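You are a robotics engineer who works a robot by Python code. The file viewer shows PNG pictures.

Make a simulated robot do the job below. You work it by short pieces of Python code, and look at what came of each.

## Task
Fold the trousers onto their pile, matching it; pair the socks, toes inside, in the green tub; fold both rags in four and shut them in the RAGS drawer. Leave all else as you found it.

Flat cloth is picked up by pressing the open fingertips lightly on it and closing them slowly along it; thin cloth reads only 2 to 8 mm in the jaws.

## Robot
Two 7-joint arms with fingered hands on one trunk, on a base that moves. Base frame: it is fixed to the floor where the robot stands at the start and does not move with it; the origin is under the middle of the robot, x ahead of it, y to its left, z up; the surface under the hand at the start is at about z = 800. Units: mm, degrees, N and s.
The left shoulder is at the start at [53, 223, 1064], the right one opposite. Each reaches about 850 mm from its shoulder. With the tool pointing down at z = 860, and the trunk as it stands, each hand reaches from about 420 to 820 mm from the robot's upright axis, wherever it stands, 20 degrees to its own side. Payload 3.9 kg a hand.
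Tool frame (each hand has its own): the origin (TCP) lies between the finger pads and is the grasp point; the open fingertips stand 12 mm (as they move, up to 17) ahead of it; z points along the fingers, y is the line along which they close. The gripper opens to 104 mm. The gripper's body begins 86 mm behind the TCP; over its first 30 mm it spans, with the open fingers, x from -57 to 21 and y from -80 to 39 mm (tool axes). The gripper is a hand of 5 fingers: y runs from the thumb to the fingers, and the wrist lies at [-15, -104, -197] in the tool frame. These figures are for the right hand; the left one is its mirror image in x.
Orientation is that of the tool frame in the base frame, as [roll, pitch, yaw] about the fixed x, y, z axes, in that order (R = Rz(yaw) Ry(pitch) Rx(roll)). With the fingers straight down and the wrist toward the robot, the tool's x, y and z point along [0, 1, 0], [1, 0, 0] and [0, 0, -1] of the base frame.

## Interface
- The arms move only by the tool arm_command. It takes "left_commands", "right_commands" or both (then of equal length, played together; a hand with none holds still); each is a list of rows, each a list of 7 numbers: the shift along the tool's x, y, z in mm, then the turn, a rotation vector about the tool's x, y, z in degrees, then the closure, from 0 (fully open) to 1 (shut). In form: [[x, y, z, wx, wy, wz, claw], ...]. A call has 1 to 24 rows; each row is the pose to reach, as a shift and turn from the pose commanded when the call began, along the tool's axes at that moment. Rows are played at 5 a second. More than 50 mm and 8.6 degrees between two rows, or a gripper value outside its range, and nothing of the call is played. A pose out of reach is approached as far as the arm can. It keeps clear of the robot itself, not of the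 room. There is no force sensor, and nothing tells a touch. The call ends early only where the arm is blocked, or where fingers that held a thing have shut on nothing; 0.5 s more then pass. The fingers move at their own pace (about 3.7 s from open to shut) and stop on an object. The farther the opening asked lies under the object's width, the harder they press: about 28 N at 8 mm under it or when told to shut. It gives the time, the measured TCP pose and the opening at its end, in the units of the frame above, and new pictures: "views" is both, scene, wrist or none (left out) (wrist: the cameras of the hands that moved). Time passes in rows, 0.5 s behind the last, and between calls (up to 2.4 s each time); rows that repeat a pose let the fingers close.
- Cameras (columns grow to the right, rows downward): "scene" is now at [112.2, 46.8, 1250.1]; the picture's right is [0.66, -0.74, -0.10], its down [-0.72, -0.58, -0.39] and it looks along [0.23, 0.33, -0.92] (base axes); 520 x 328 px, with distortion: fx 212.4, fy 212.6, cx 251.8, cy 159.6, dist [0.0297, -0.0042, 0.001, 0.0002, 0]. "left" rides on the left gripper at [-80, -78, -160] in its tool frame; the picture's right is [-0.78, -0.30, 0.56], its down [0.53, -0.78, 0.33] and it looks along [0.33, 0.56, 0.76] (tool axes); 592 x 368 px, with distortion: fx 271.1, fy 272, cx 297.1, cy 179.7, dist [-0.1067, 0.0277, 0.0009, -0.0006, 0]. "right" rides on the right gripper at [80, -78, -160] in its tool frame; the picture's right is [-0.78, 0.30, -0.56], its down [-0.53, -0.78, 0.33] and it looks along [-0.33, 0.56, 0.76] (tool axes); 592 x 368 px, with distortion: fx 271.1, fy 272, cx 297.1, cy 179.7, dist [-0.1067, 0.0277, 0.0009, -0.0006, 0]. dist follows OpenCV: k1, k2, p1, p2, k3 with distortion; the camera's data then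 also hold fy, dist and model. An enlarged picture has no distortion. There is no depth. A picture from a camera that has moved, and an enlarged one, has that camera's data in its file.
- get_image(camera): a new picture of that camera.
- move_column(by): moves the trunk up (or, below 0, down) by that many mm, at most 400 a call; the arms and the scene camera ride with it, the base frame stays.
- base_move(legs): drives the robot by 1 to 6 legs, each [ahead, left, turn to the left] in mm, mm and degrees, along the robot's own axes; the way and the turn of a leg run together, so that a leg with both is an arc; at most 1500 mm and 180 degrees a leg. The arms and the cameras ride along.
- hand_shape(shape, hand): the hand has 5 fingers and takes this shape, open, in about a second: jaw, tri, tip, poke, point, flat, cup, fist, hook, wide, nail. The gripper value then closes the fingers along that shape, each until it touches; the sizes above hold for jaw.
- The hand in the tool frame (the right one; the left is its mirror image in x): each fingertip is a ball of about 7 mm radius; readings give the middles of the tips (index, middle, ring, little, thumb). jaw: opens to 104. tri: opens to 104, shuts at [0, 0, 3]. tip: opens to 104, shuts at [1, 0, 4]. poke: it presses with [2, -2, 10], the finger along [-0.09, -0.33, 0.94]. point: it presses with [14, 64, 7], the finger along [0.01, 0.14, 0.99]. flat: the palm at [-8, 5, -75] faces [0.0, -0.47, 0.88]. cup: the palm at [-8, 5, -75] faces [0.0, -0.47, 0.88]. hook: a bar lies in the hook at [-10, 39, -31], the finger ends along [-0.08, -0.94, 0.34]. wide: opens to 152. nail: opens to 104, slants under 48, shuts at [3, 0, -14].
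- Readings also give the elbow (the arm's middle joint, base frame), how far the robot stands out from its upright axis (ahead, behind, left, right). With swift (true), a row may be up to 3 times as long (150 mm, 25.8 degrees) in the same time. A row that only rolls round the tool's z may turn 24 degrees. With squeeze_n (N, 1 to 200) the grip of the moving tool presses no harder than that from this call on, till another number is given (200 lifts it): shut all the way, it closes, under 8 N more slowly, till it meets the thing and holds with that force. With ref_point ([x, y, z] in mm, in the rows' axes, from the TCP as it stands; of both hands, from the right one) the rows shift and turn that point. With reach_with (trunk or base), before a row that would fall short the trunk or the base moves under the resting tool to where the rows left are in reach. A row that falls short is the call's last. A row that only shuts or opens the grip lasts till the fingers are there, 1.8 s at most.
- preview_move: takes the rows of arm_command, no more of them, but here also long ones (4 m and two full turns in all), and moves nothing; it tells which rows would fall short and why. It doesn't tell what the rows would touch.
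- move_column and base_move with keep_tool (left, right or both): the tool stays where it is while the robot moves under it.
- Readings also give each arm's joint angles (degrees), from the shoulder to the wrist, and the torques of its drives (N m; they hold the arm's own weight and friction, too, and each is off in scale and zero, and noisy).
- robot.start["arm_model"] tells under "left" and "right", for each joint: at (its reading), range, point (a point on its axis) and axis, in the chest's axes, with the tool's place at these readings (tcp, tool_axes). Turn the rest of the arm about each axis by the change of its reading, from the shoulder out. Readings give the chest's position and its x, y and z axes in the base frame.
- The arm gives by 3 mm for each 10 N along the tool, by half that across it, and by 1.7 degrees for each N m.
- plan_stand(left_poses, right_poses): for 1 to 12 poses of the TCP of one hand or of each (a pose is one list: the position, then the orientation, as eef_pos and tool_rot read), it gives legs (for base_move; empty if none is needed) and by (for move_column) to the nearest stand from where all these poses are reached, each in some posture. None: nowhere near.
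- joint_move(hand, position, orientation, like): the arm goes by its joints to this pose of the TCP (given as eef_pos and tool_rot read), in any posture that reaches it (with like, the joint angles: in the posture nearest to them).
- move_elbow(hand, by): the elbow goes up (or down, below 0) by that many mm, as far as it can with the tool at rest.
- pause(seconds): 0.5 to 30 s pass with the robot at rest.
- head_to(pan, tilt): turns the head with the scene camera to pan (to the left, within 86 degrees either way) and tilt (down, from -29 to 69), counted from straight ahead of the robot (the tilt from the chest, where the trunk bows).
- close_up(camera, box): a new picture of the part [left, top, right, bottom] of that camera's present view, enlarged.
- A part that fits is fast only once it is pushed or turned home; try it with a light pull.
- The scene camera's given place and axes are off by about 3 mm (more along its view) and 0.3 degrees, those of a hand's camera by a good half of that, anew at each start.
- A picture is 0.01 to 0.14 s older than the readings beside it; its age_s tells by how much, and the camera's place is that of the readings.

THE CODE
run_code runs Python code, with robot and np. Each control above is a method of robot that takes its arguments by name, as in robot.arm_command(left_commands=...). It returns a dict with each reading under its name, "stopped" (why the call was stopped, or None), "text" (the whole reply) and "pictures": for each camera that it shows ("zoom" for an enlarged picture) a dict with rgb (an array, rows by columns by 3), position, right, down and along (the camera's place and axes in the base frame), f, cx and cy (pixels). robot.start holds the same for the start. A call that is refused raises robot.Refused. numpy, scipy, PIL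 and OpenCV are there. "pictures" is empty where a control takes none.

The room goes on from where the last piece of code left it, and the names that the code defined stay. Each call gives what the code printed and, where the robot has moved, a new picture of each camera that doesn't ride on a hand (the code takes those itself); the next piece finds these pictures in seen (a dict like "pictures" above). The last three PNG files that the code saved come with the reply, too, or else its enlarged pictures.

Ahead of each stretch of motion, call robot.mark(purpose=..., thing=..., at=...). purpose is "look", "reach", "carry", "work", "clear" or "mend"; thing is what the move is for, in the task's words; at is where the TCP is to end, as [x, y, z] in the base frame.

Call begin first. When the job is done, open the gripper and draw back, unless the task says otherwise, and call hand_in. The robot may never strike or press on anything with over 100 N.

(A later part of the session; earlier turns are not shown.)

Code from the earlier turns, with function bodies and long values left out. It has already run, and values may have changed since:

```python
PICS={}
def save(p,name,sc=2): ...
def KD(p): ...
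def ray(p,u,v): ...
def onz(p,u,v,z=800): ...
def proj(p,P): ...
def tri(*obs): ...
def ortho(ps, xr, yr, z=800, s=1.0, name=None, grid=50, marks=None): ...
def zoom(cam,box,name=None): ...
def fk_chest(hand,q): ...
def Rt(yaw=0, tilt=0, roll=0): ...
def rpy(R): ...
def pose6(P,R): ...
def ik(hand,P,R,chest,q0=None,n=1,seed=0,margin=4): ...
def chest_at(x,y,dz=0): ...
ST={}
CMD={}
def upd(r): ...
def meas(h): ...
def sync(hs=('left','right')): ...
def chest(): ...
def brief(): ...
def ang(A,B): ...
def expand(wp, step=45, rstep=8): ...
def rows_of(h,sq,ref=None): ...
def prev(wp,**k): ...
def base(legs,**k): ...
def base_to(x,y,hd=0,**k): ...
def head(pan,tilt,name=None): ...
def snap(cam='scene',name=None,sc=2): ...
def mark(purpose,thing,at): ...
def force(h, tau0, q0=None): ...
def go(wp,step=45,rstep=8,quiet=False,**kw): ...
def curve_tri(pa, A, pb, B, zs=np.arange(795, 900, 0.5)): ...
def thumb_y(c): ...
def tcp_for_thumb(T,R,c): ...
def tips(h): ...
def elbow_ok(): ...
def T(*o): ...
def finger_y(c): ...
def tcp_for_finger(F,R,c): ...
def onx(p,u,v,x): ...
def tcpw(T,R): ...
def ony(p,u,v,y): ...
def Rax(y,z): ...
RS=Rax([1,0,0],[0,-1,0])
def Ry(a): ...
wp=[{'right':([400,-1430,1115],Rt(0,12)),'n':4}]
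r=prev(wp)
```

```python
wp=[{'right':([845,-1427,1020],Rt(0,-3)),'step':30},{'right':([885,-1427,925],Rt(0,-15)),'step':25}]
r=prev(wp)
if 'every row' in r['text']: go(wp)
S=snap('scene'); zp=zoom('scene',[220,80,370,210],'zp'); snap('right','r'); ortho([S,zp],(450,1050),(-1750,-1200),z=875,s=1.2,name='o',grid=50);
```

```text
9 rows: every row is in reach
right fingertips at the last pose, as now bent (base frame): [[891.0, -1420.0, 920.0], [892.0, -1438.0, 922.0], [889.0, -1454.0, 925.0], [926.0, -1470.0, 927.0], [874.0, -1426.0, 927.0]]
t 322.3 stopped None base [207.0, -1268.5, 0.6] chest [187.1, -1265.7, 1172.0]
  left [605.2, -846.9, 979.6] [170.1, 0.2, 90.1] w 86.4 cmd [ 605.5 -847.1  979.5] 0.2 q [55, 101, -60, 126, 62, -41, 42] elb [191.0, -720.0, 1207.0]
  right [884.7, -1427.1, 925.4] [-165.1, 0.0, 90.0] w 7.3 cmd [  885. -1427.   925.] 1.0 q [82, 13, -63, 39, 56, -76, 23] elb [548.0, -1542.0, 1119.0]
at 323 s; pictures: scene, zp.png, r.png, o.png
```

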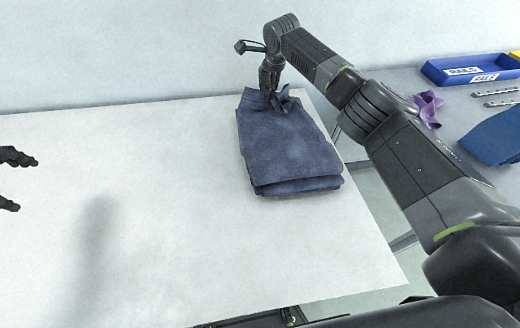

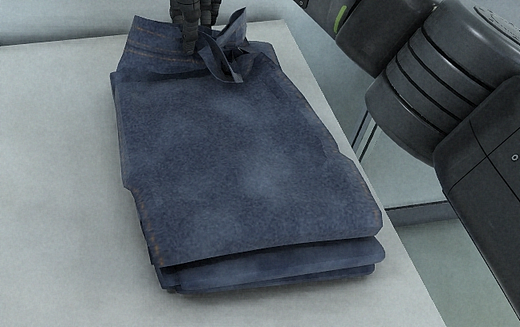

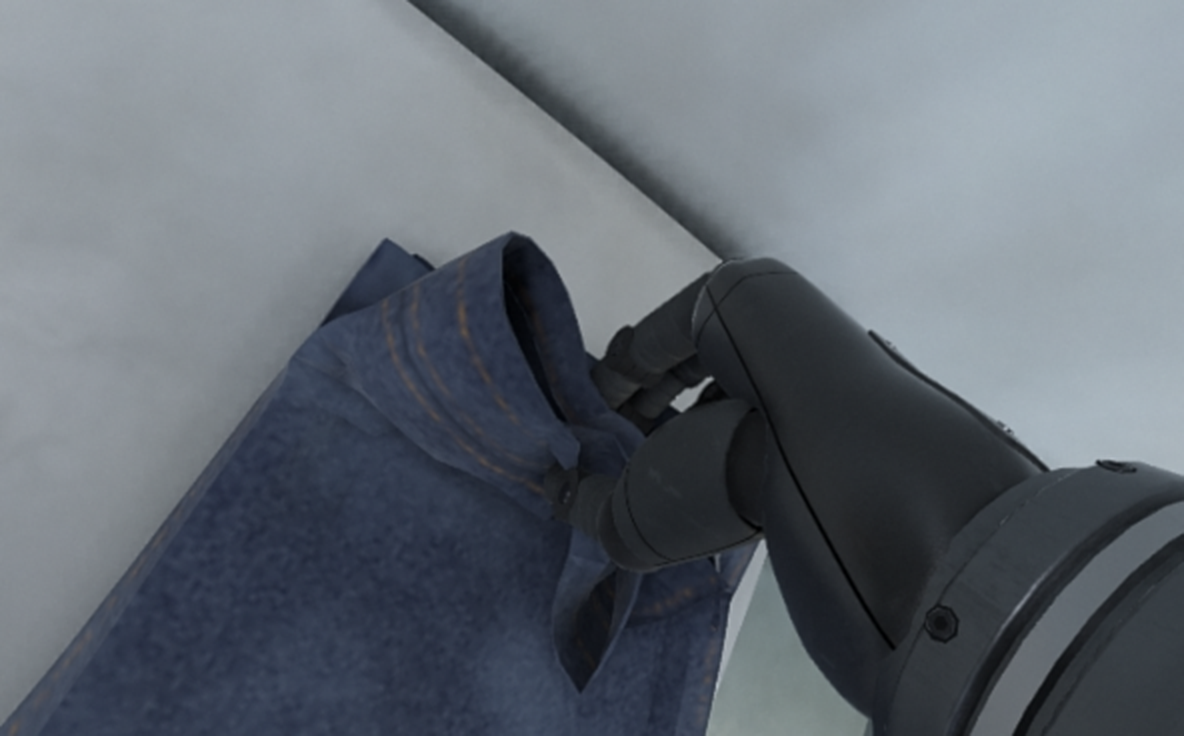

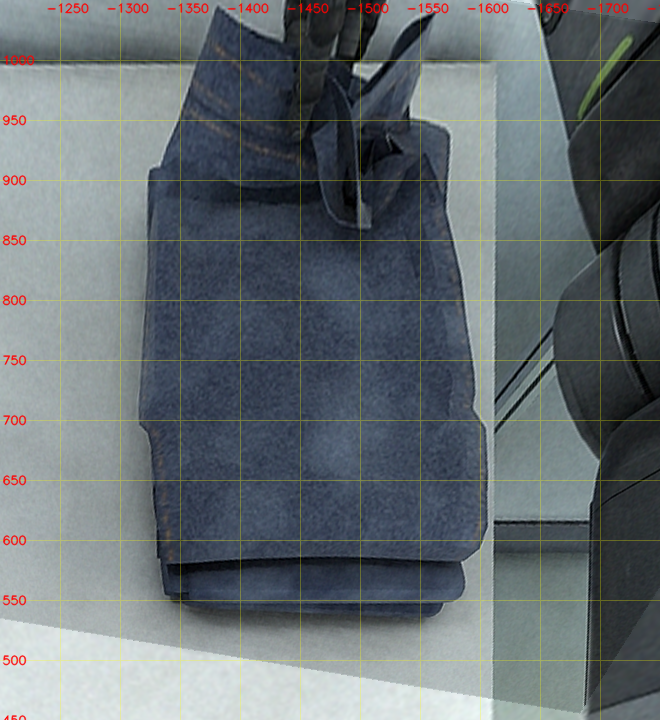

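```python
wp=[{'right':([915,-1429,915],Rt(0,3),0.65),'n':3},{'right':([935,-1432,912],Rt(0,12),0.6),'n':3}]
r=prev(wp)
if 'every row' in r['text']: go(wp)
zp=zoom('scene',[220,70,340,160],'zp'); snap('right','r'); print(tips('right'))
```

```text
6 rows: every row is in reach
right fingertips at the last pose, as now bent (base frame): [[943.0, -1425.0, 911.0], [943.0, -1443.0, 913.0], [939.0, -1459.0, 914.0], [971.0, -1475.0, 933.0], [925.0, -1431.0, 909.0]]
t 324.9 stopped None base [207.0, -1268.5, 0.6] chest [187.0, -1266.1, 1171.3]
  left [605.0, -847.0, 979.7] [170.1, 0.2, 90.1] w 86.4 cmd [ 605.5 -847.1  979.5] 0.2 q [55, 101, -60, 126, 62, -41, 42] elb [190.0, -720.0, 1206.0]
  right [933.8, -1431.4, 912.4] [168.0, -0.1, 90.0] w 59.5 cmd [  935. -1432.   912.] 0.6 q [73, 22, -68, 58, 37, -53, 42] elb [525.0, -1595.0, 1077.0]
[[  971.4 -1425.1   916.4]
 [  970.5 -1442.7   915.8]
 [  970.9 -1459.9   919.8]
 [  970.5 -1473.5   932.3]
 [  897.7 -1431.7   901.7]]
at 326 s; pictures: scene, zp.png, r.png
```

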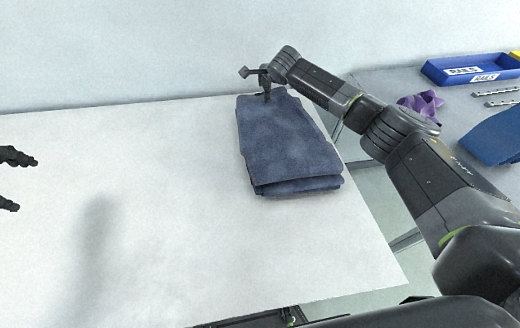

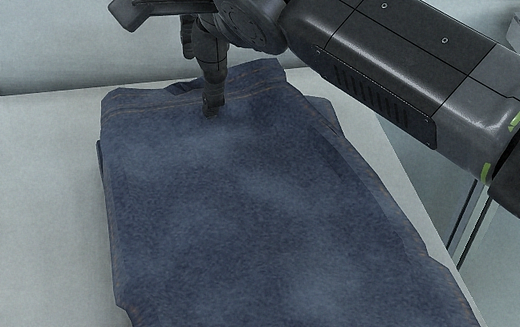

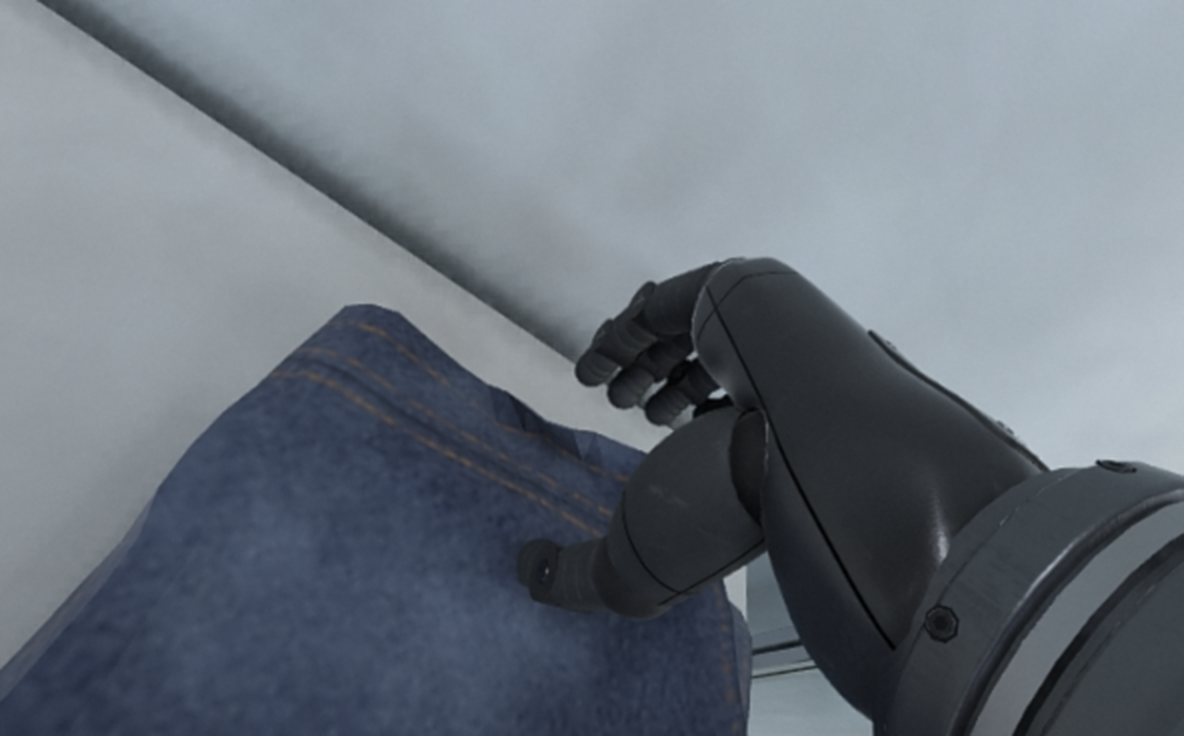

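```python
PICS['r_prev']=PICS['r']
mark('clear','trousers',[600,-1600,1040])
wp=[{'right':([925,-1435,970],Rt(0,12),0.5),'n':2},{'right':([620,-1560,1040],Rt(0,5),0.3)}]
r=prev(wp)
if 'every row' in r['text']: go(wp)
S=snap('scene'); zp=zoom('scene',[220,80,370,210],'zp'); Rr=snap('right','r'); ortho([S,zp],(450,1050),(-1750,-1200),z=880,s=1.2,name='o',grid=50);
```

```text
10 rows: every row is in reach
right fingertips at the last pose, as now bent (base frame): [[657.0, -1554.0, 1040.0], [656.0, -1571.0, 1040.0], [657.0, -1588.0, 1044.0], [658.0, -1602.0, 1056.0], [581.0, -1560.0, 1034.0]]
t 328.7 stopped None base [207.0, -1268.5, 0.6] chest [184.9, -1267.3, 1172.3]
  left [603.5, -847.8, 980.6] [170.0, 0.1, 90.1] w 86.4 cmd [ 605.5 -847.1  979.5] 0.2 q [55, 101, -60, 126, 62, -40, 42] elb [191.0, -720.0, 1207.0]
  right [617.5, -1560.5, 1040.7] [174.8, 0.0, 89.9] w 106.4 cmd [  620. -1560.  1040.] 0.3 q [73, 78, -56, 133, 63, -79, 55] elb [315.0, -1806.0, 1153.0]
at 329 s; pictures: scene, zp.png, r.png, o.png
```

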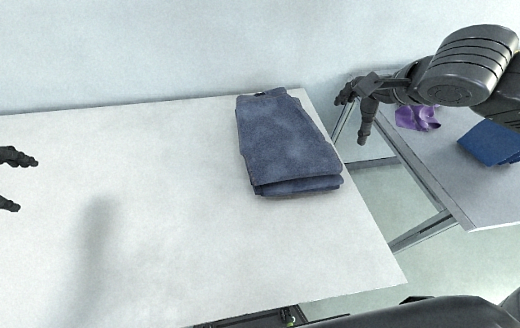

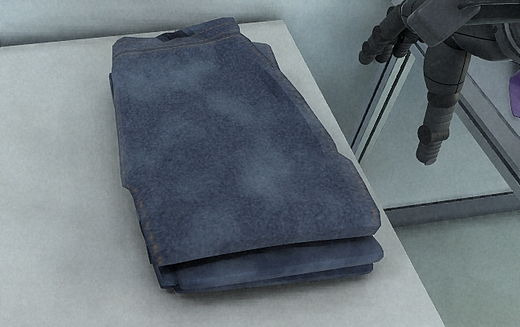

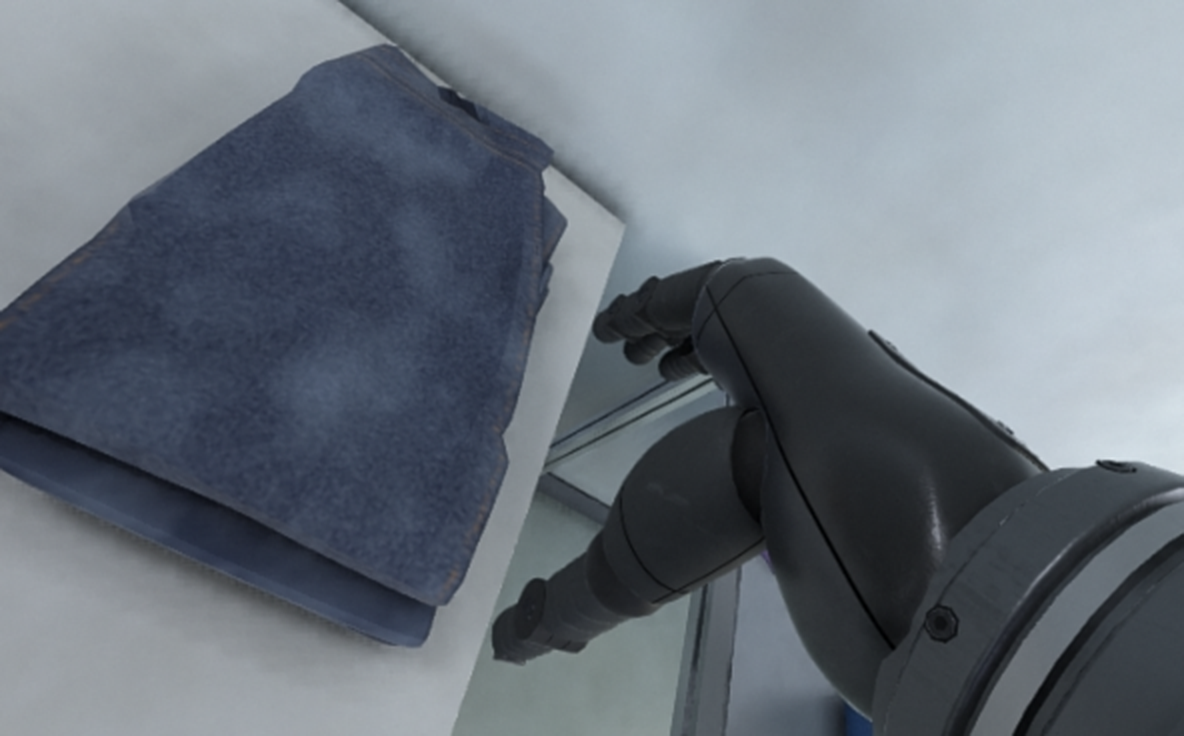

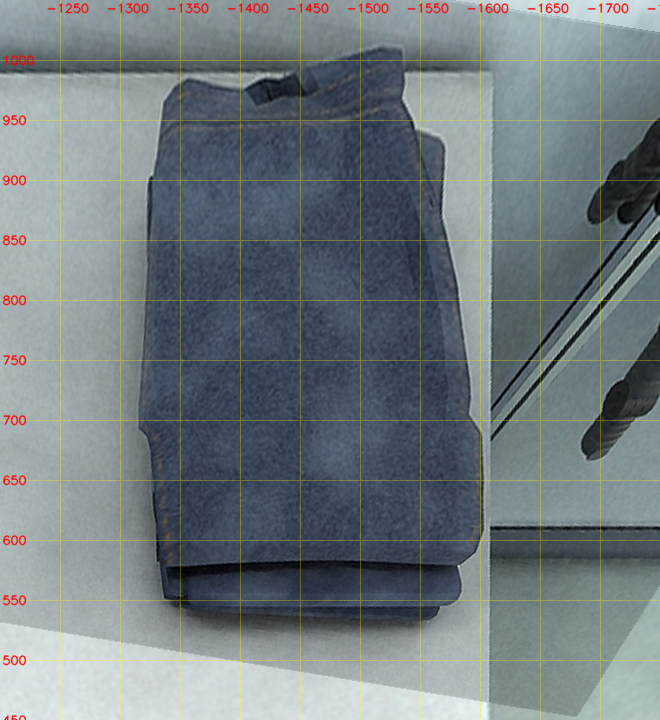

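```python
Rp=PICS['r_prev']
print('waist left',T((zp,122,37),(Rr,195,22.5)),T((zp,122,37),(Rp,185,153)))
print('waist right',T((zp,234,18),(Rr,277,76)))
print('F right',T((zp,270,46),(Rr,283,110)))
print('N right',T((zp,375,234),(Rr,222,302)),'pile N right',T((zp,383,256),(Rr,212,322)))
print('crotch',T((zp,122,184),(Rr,66,101)),'hip',T((zp,341,153),(Rr,251,217)))
print('band seam mid', curve_tri(Rp,[(150,190),(200,215),(250,242),(290,262)],zp,[(113,55),(160,47),(200,42),(240,36)],zs=np.arange(860,960,.5)))
```

```text
waist left ([955.5, -1351.0, 894.5], [4.6, 4.6]) ([940.1, -1346.4, 912.8], [2.9, 2.9])
waist right ([941.0, -1512.8, 920.4], [3.5, 3.5])
F right ([879.5, -1549.2, 915.2], [1.3, 1.3])
N right ([590.9, -1594.5, 861.9], [1.3, 1.3]) pile N right ([567.7, -1596.9, 850.5], [2.4, 2.4])
crotch ([714.5, -1316.9, 858.7], [0.6, 0.6]) hip ([681.0, -1573.3, 909.2], [3.2, 3.2])
band seam mid [[  912.6 -1339.6   903.      0.3]
 [  913.3 -1371.4   905.5     0.3]
 [  911.6 -1406.1   909.5     0.1]
 [  913.2 -1438.2   909.      0.3]]
at 329 s; pictures: none, as the robot has not moved
```

```python
mark('reach','socks',[700,-80,830])
CMD['right'][2]=0.0
upd(robot.hand_shape(shape='jaw',hand='right'))
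base_to(20,60)
p=head(0,52,'s'); save(p,'s'); ortho(p,(200,1150),(-300,650),z=803,s=1.2,name='o',grid=50);
```

```text
t 337.2 stopped None base [35.0, 65.7, -0.4] chest [15.9, 66.3, 1172.3]
  left [442.8, 477.2, 980.8] [170.0, 0.1, 88.9] w 86.4 cmd [442.8 477.2 980.8] 0.2 q [55, 101, -60, 126, 62, -40, 42] elb [32.0, 614.0, 1207.0]
  right [443.4, -235.6, 1040.6] [174.8, -0.1, 88.7] w 94.1 cmd [ 443.4 -235.6 1040.6] 0.0 q [73, 78, -56, 133, 63, -79, 55] elb [135.0, -474.0, 1153.0]
at 339 s; pictures: scene, s.png, o.png
```

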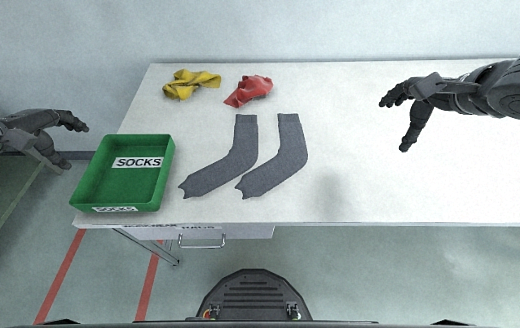

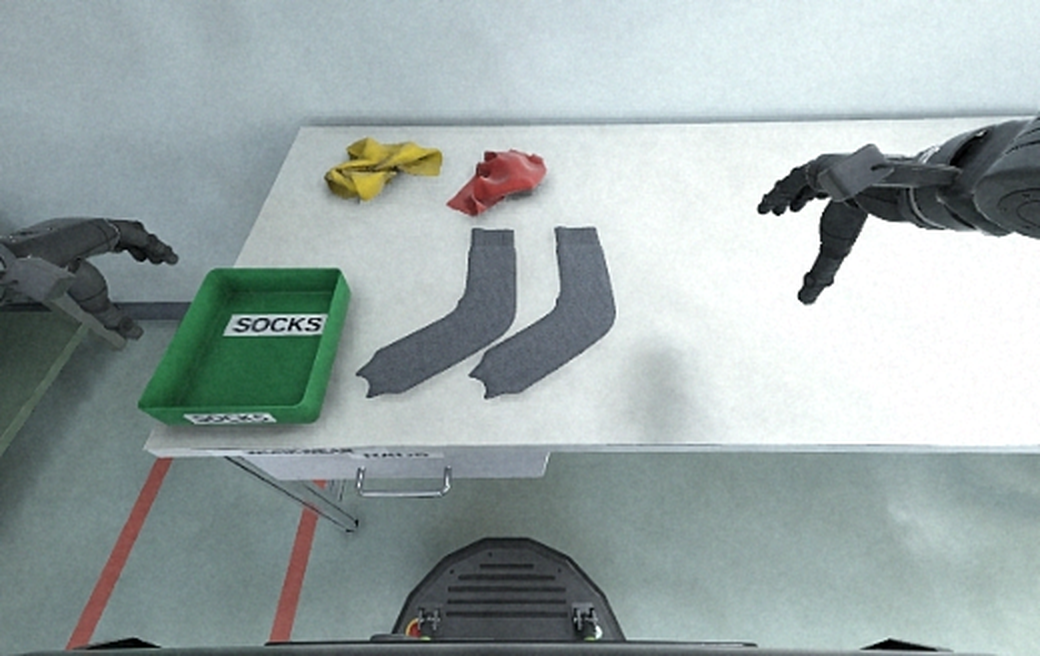

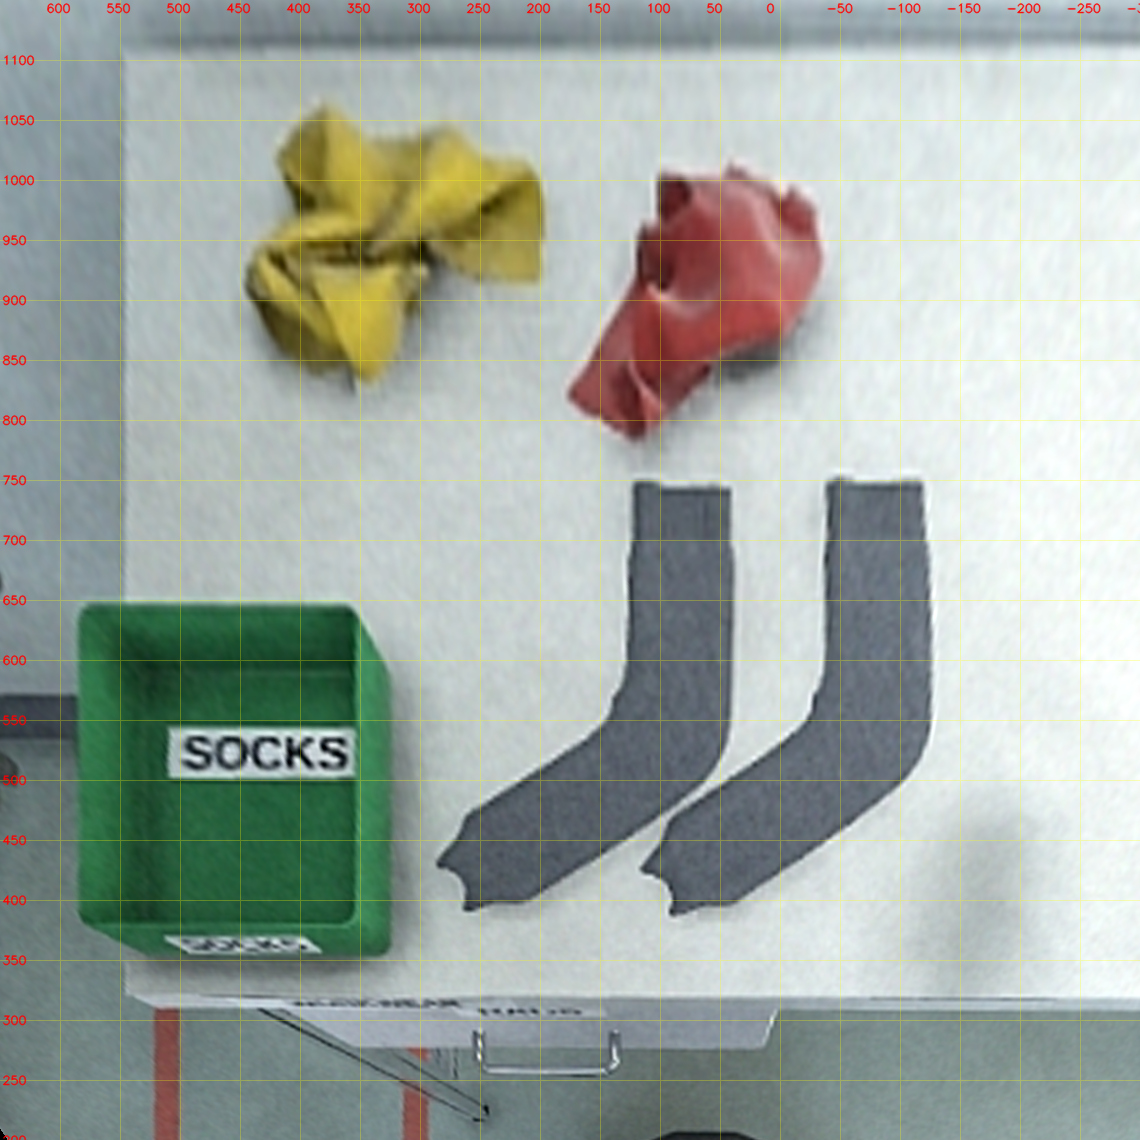

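```python
S=PICS['s']
zs=zoom('scene',[170,105,320,205],'zs'); zd=zoom('scene',[110,215,290,270],'zd')
ortho([zs],(350,800),(-170,330),z=803,s=2,name='o',grid=25)
a=PICS['a']
print('handle',T((S,180.5,245.5),(a,141,249)),T((S,223,246),(a,194,249.5)))
print('drawer corner',T((S,271.5,238),(a,254,240)))
for xx in(750,800,850,900): 
    r=robot.plan_stand(left_poses=[pose6([xx,400,815],Rt(0))],right_poses=[pose6([xx,-200,815],Rt(0))]); print(xx,r['legs'],r['by'])
```

```text
handle ([285.4, 276.9, 703.1], [0.8, 0.8]) ([291.0, 154.3, 668.7], [0.3, 0.3])
drawer corner ([330.0, -5.0, 612.0], [0.4, 0.4])
750 [[75.0, 0.0, 0.0]] -100.0
800 [[75.0, 0.0, 0.0]] -200.0
850 [[225.0, 0.0, 0.0]] 0.0
900 [[225.0, 0.0, 0.0]] -100.0
at 346 s; pictures: scene, zs.png, zd.png, o.png
```

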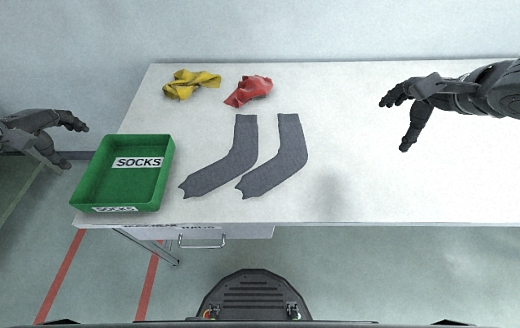

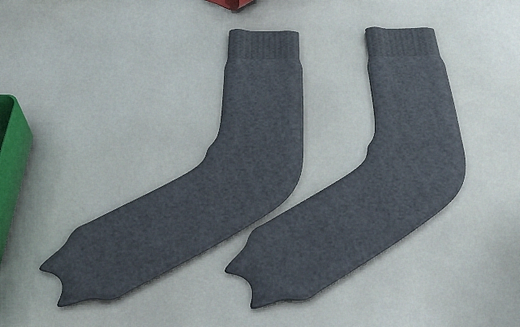

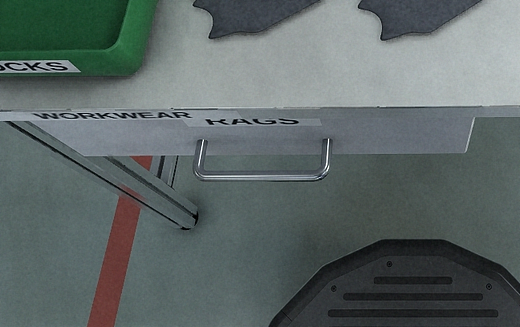

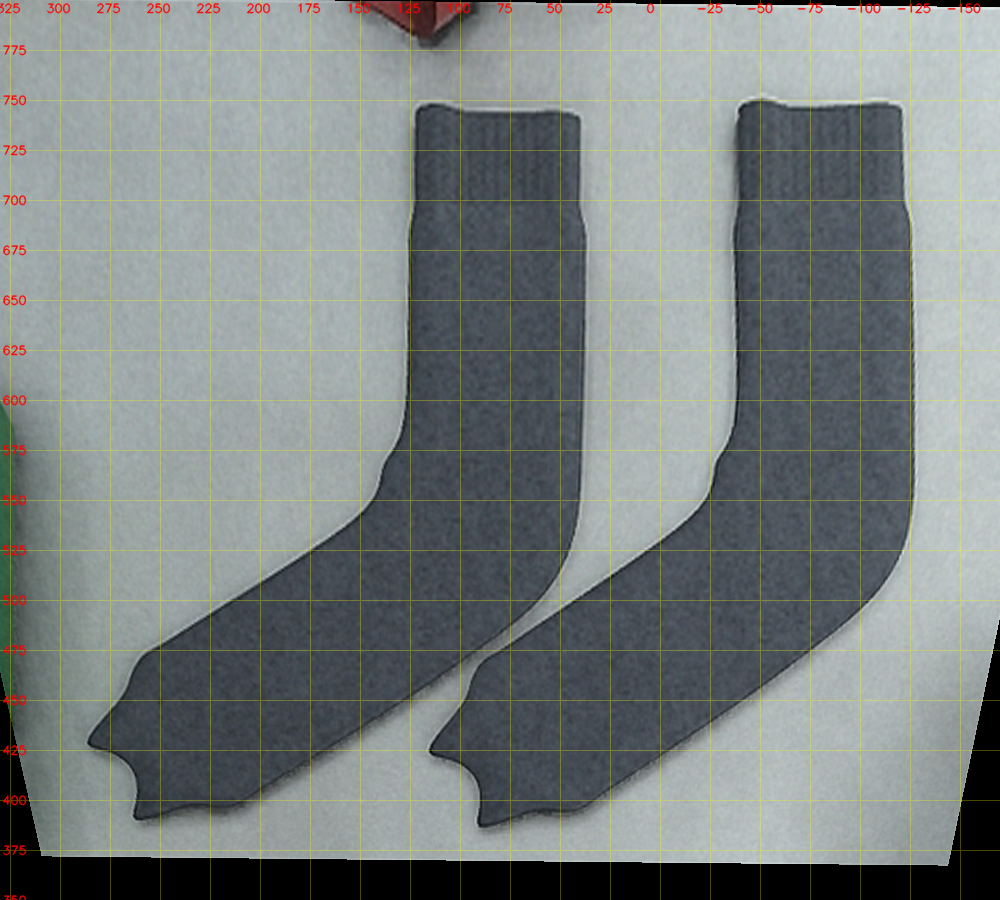

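```python
mark('reach','right-hand sock, toe and cuff',[436,50,812])
base([[90,0,0]])
RL=Rt(-56); RR=Rt(0)
wp=[{'left':([436,55,870],RL,0.42),'right':([695,-75,870],RR,0.42)},{'left':([436,50,824],),'right':([699,-74,824],),'n':2}]
r=prev(wp)
if 'every row' in r['text']: go(wp)
T0={h:ST[h+'_joint torques'] for h in('left','right')}
go([{'left':([436,50,811],),'right':([699,-74,811],),'n':3}])
for h in T0: print(h,force(h,T0[h]).round(1),tips(h))
zl=zoom('left',[200,110,440,340],'zl');zr=zoom('right',[160,110,400,340],'zr')
```

```text
t 348.0 stopped None base [126.4, 64.5, -0.6] chest [104.9, 65.8, 1172.3]
  left [531.9, 476.8, 980.7] [170.0, 0.1, 88.9] w 86.4 cmd [531.9 476.8 980.7] 0.2 q [55, 101, -60, 126, 62, -40, 42] elb [122.0, 613.0, 1207.0]
  right [532.5, -236.0, 1041.0] [174.8, 0.0, 88.7] w 94.1 cmd [ 532.5 -236.  1041. ] 0.0 q [73, 78, -56, 133, 63, -79, 55] elb [225.0, -475.0, 1153.0]
12 rows: every row is in reach
left fingertips at the last pose, as now bent (base frame): [[459.0, 8.0, 819.0], [473.0, 17.0, 820.0], [488.0, 26.0, 824.0], [501.0, 33.0, 839.0], [409.0, 92.0, 821.0]]
right fingertips at the last pose, as now bent (base frame): [[758.0, -67.0, 821.0], [759.0, -84.0, 819.0], [759.0, -101.0, 823.0], [758.0, -116.0, 843.0], [640.0, -73.0, 823.0]]
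t 352.5 stopped None base [126.2, 64.5, -0.6] chest [107.5, 65.2, 1171.9]
  left [437.7, 50.4, 823.8] [179.9, 0.2, 34.1] w 59.8 cmd [436.  50. 824.] 0.42 q [51, 33, -79, 127, 34, -68, 35] elb [367.0, 446.0, 984.0]
  right [699.9, -73.8, 823.3] [180.0, 0.1, 89.8] w 60.5 cmd [699. -74. 824.] 0.42 q [62, 32, -72, 88, 34, -68, 58] elb [395.0, -316.0, 1031.0]
t 353.6 stopped None base [126.2, 64.5, -0.6] chest [106.3, 65.5, 1172.6]
  left [437.1, 50.2, 813.1] [179.7, 0.1, 34.0] w 60.2 cmd [436.  50. 811.] 0.42 q [49, 33, -80, 126, 32, -67, 34] elb [362.0, 446.0, 979.0]
  right [700.3, -73.3, 813.3] [179.7, 0.1, 89.8] w 60.9 cmd [699. -74. 811.] 0.42 q [62, 31, -74, 87, 33, -67, 59] elb [394.0, -314.0, 1029.0]
left [0.9 0.5 4. ] [[453.2  15.8 809.1]
 [466.9  25.2 809.5]
 [480.3  33.9 812.9]
 [495.   41.5 824.8]
 [416.4  81.9 809.8]]
right [-2.  -0.7  6.4] [[ 737.6  -67.7  809.1]
 [ 737.8  -84.7  810. ]
 [ 737.9 -100.5  814.4]
 [ 738.8 -115.2  825.1]
 [ 662.2  -73.4  810.3]]
at 354 s; pictures: scene, zl.png, zr.png
```

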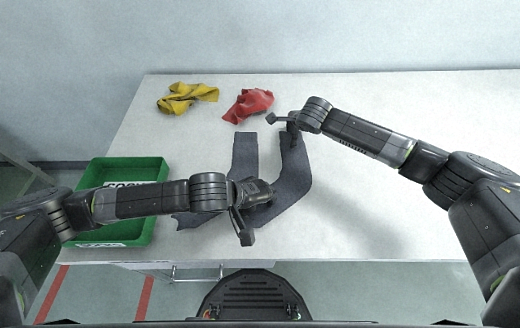

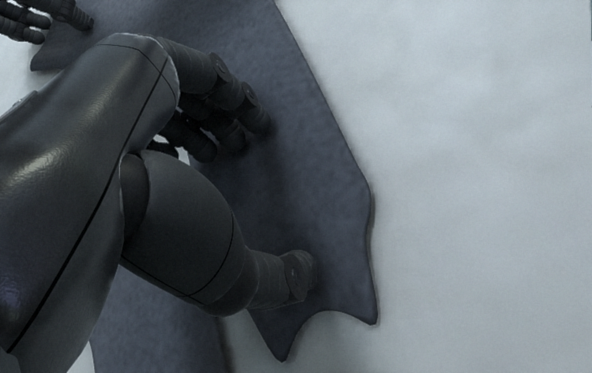

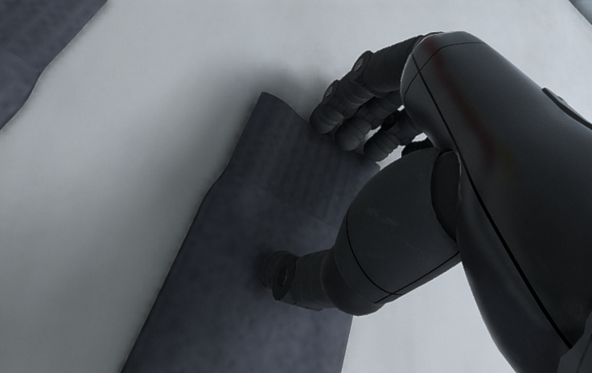

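```python
go([{'left':([451,27,811.5],None,1.0),'right':([674,-74,811.5],None,1.0),'n':10},{'left':(None,None,1.0),'right':(None,None,1.0)}],squeeze_n=12)
for h in T0: print(h,force(h,T0[h]).round(1),ST[h+'_fingertips'])
zl=zoom('left',[200,110,440,340],'zl');zr=zoom('right',[160,110,400,340],'zr')
```

```text
t 356.4 stopped None base [126.2, 64.5, -0.7] chest [106.6, 65.1, 1172.5]
  left [451.8, 27.4, 812.5] [179.8, 0.2, 34.0] w 11.2 cmd [451.   27.  811.5] 1.0 q [51, 28, -80, 121, 33, -67, 34] elb [375.0, 423.0, 976.0]
  right [674.9, -73.6, 812.1] [179.9, 0.1, 89.8] w 10.5 cmd [674.  -74.  811.5] 1.0 q [60, 34, -74, 94, 31, -69, 62] elb [383.0, -327.0, 1025.0]
left [-1.4  1.4  2.8] [[-4.4, 11.4, 3.6], [10.5, 10.1, 1.9], [26.9, 8.6, 0.7], [43.4, 11.3, -12.0], [-1.3, -4.7, -0.3]]
right [-1.2 -0.4  5.1] [[6.0, 10.0, 2.6], [-11.7, 10.1, 2.8], [-27.2, 9.1, -0.1], [-43.2, 9.5, -12.3], [0.5, -5.1, -0.2]]
at 356 s; pictures: scene, zl.png, zr.png
```

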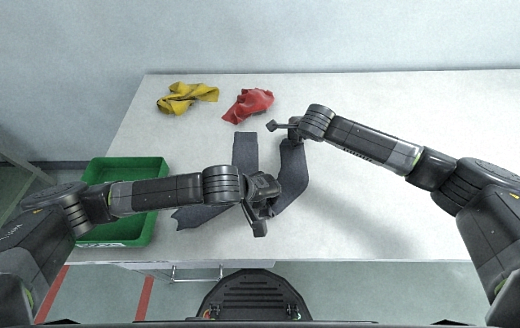

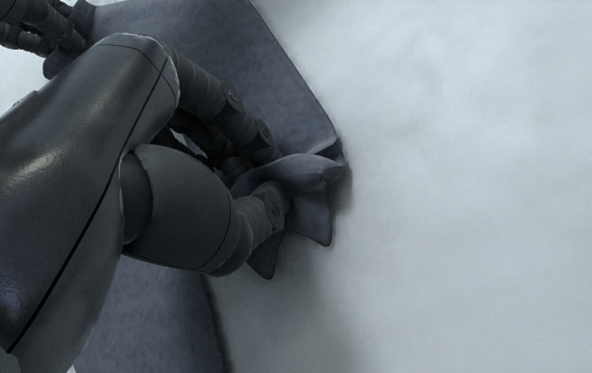

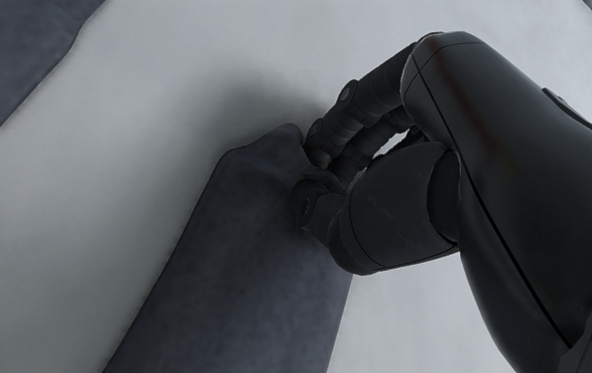

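```python
mark('carry','sock onto its mate',[455,198,815])
go([{'left':([450,32,845],),'right':([672,-70,845],),'step':20},{'left':([436,105,905],),'right':([655,0,905],),'step':30}])
snap('left','l');snap('right','r'); zs=zoom('scene',[160,100,340,250],'zs')
```

```text
t 358.3 stopped None base [126.2, 64.5, -0.7] chest [107.3, 65.5, 1173.1]
  left [437.5, 105.9, 904.9] [179.9, 0.2, 34.1] w 4.2 cmd [436. 105. 905.] 1.0 q [59, 43, -71, 138, 50, -72, 33] elb [363.0, 496.0, 1038.0]
  right [656.0, 1.0, 904.6] [180.0, 0.1, 89.8] w 8.0 cmd [655.   0. 905.] 1.0 q [68, 25, -72, 100, 35, -86, 66] elb [422.0, -284.0, 1054.0]
at 359 s; pictures: scene, l.png, r.png, zs.png
```

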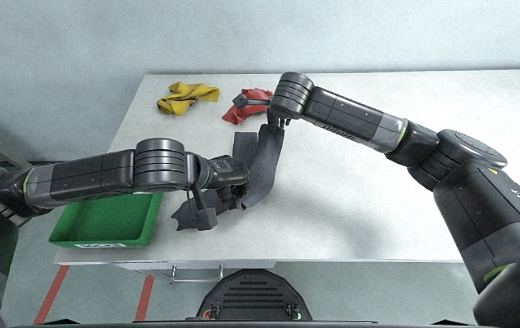

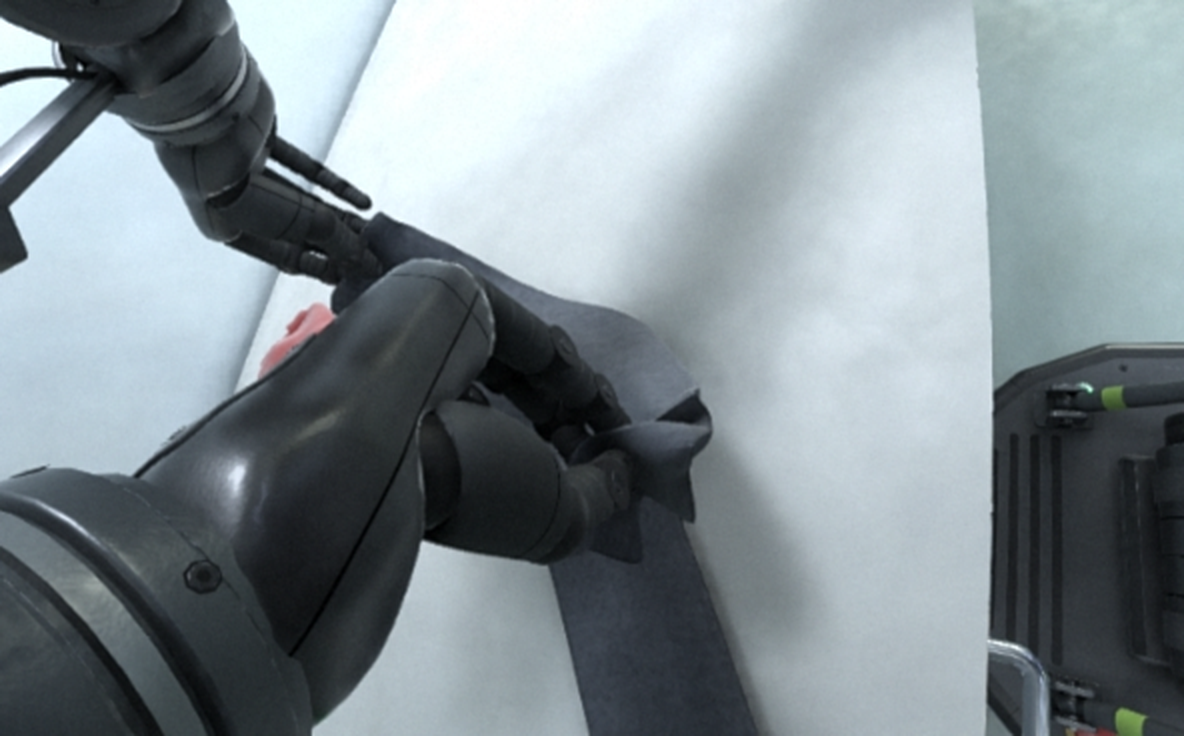

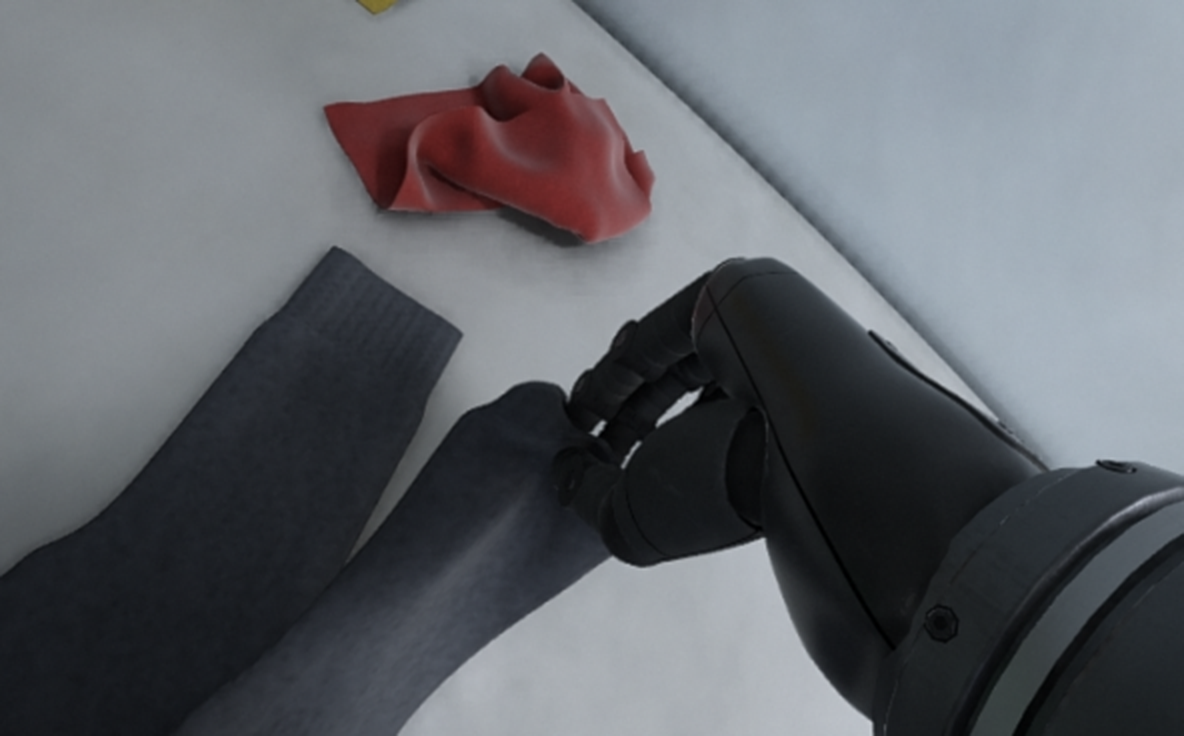

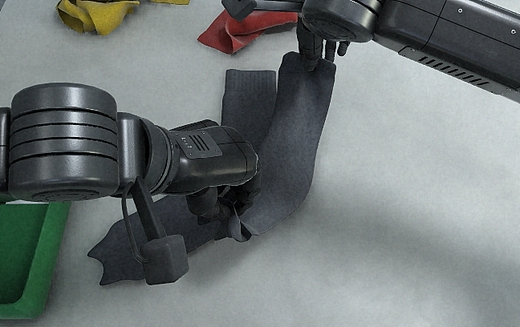

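```python
wp=[{'left':([450,180,870],),'right':([666,70,870],),'step':30},{'left':([455,198,828],),'right':([671,86,828],),'step':20}]
r=prev(wp)
if 'every row' in r['text']: go(wp)
snap('left','l');snap('right','r'); zs=zoom('scene',[160,100,340,250],'zs')
```

```text
6 rows: every row is in reach
left fingertips at the last pose, as now bent (base frame): [[457.0, 187.0, 824.0], [470.0, 198.0, 825.0], [480.0, 211.0, 828.0], [495.0, 218.0, 840.0], [452.0, 202.0, 827.0]]
right fingertips at the last pose, as now bent (base frame): [[681.0, 93.0, 824.0], [679.0, 76.0, 825.0], [677.0, 60.0, 828.0], [679.0, 44.0, 840.0], [666.0, 88.0, 828.0]]
t 361.5 stopped None base [126.2, 64.5, -0.6] chest [107.3, 66.9, 1171.6]
  left [456.1, 199.0, 827.4] [179.9, 0.2, 34.1] w 4.2 cmd [455. 198. 828.] 1.0 q [48, 62, -72, 131, 51, -50, 15] elb [279.0, 566.0, 1054.0]
  right [671.3, 86.2, 827.7] [180.0, 0.1, 89.8] w 8.0 cmd [671.  86. 828.] 1.0 q [64, 10, -77, 82, 27, -79, 70] elb [433.0, -201.0, 1021.0]
at 362 s; pictures: scene, l.png, r.png, zs.png
```

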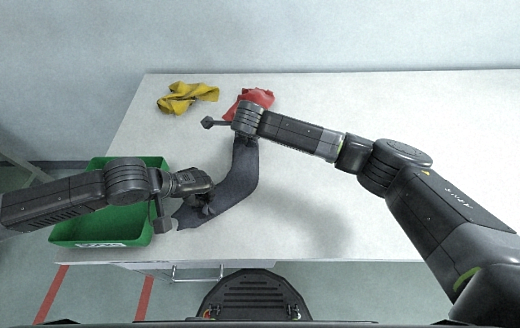

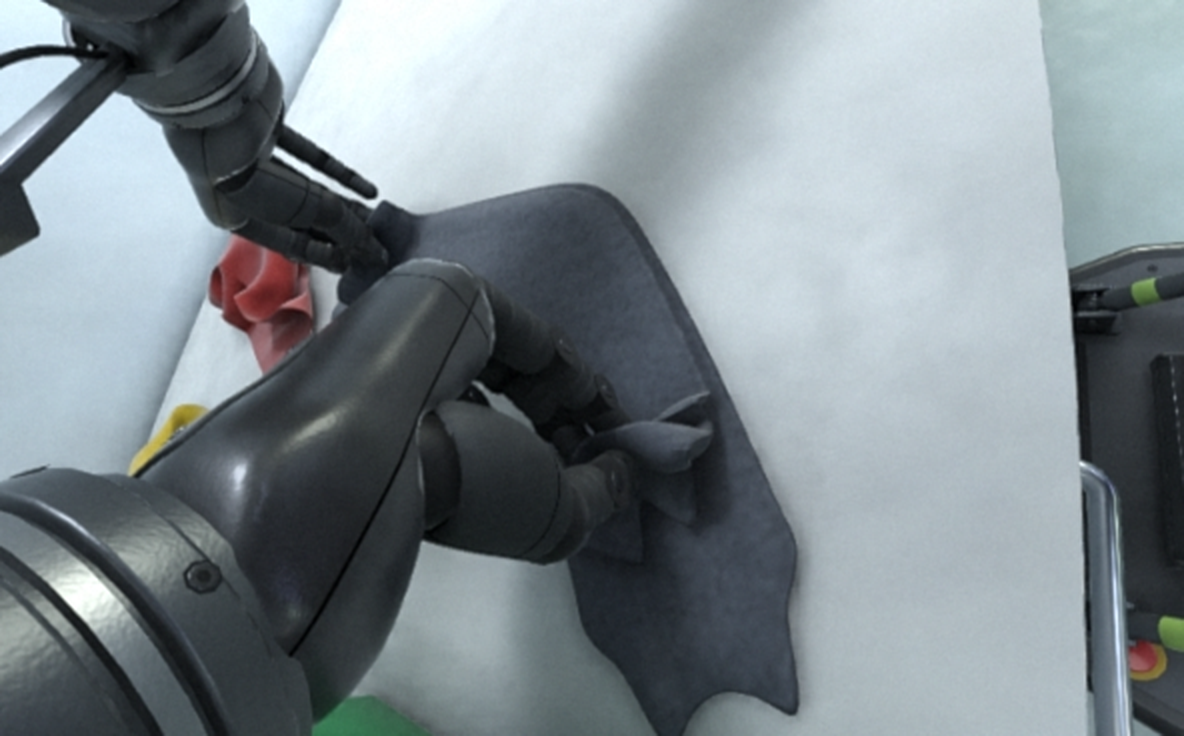

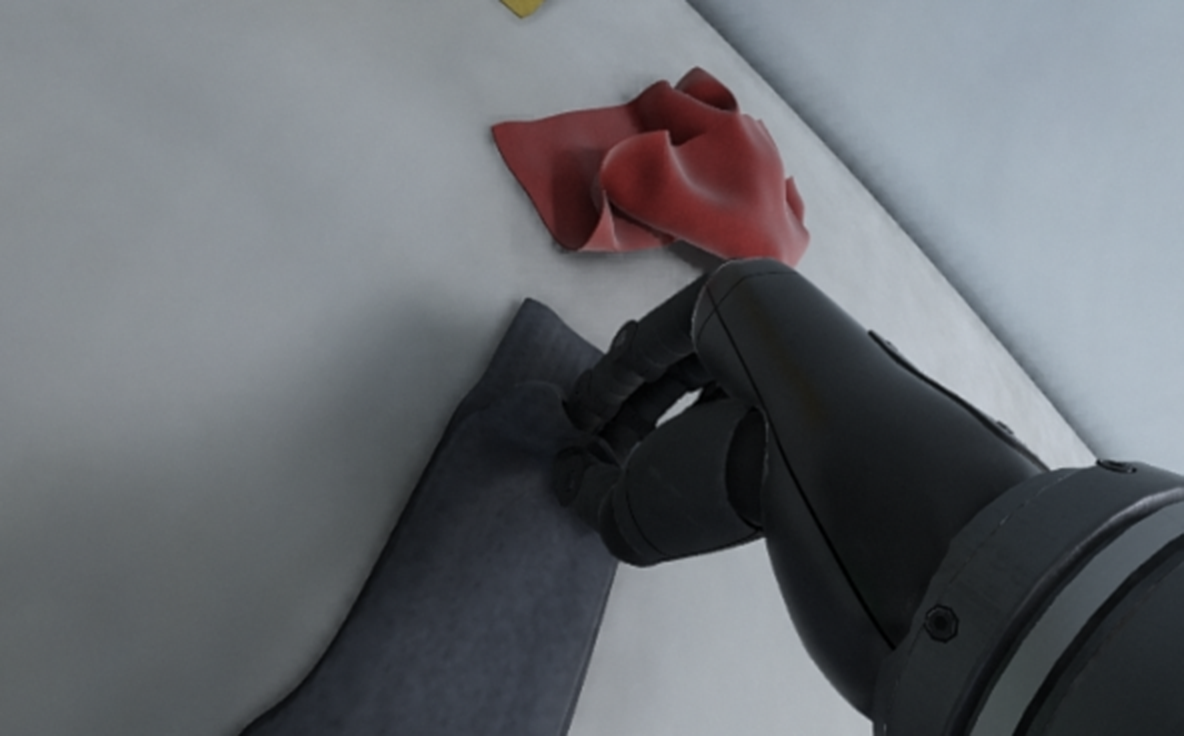

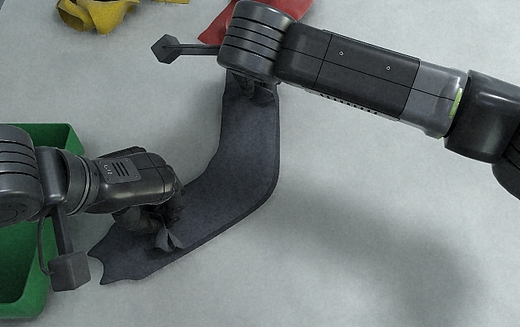

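```python
wp=[{'left':([452,194,815],),'right':([670,82,815],),'n':2},{'left':([437,217,814.5],None,0.42),'right':([695,82,814.5],None,0.42),'n':6}]
go(wp)
zl=zoom('left',[200,110,440,368],'zl');zr=zoom('right',[160,110,400,340],'zr')
```

```text
t 363.7 stopped None base [126.2, 64.5, -0.6] chest [107.0, 67.2, 1172.6]
  left [438.5, 217.7, 814.1] [179.8, 0.2, 34.0] w 72.1 cmd [437.  217.  814.5] 0.42 q [44, 66, -73, 132, 49, -46, 14] elb [257.0, 578.0, 1064.0]
  right [695.7, 82.9, 814.1] [-179.9, 0.1, 89.8] w 67.5 cmd [695.   82.  814.5] 0.42 q [65, 9, -78, 75, 28, -74, 68] elb [435.0, -193.0, 1025.0]
at 365 s; pictures: scene, zl.png, zr.png
```

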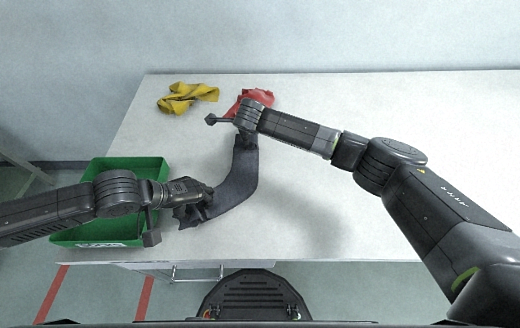

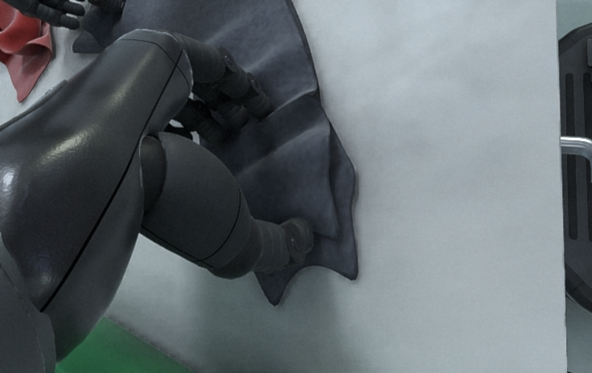

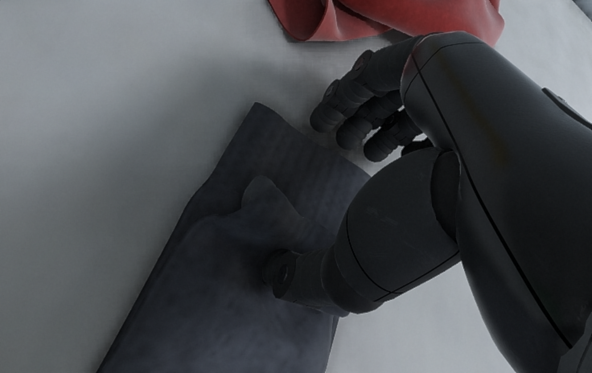

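```python
mark('clear','socks',[700,20,880])
go([{'right':([700,78,850],),'n':2},{'right':([700,10,880],Rt(20,0)),'n':3}])
zr=zoom('right',[100,60,360,260],'zr'); zs=zoom('scene',[215,115,285,175],'zs')
```

```text
t 367.0 stopped None base [126.2, 64.5, -0.6] chest [107.1, 66.5, 1172.0]
  left [438.2, 217.6, 814.9] [179.7, 0.2, 34.1] w 36.4 cmd [437.  217.  814.5] 0.42 q [44, 66, -73, 133, 49, -46, 14] elb [256.0, 579.0, 1064.0]
  right [700.5, 10.7, 880.4] [-180.0, 0.0, 110.1] w 60.5 cmd [700.  10. 880.] 0.42 q [70, 25, -74, 86, 46, -66, 41] elb [426.0, -283.0, 1060.0]
at 367 s; pictures: scene, zr.png, zs.png
```

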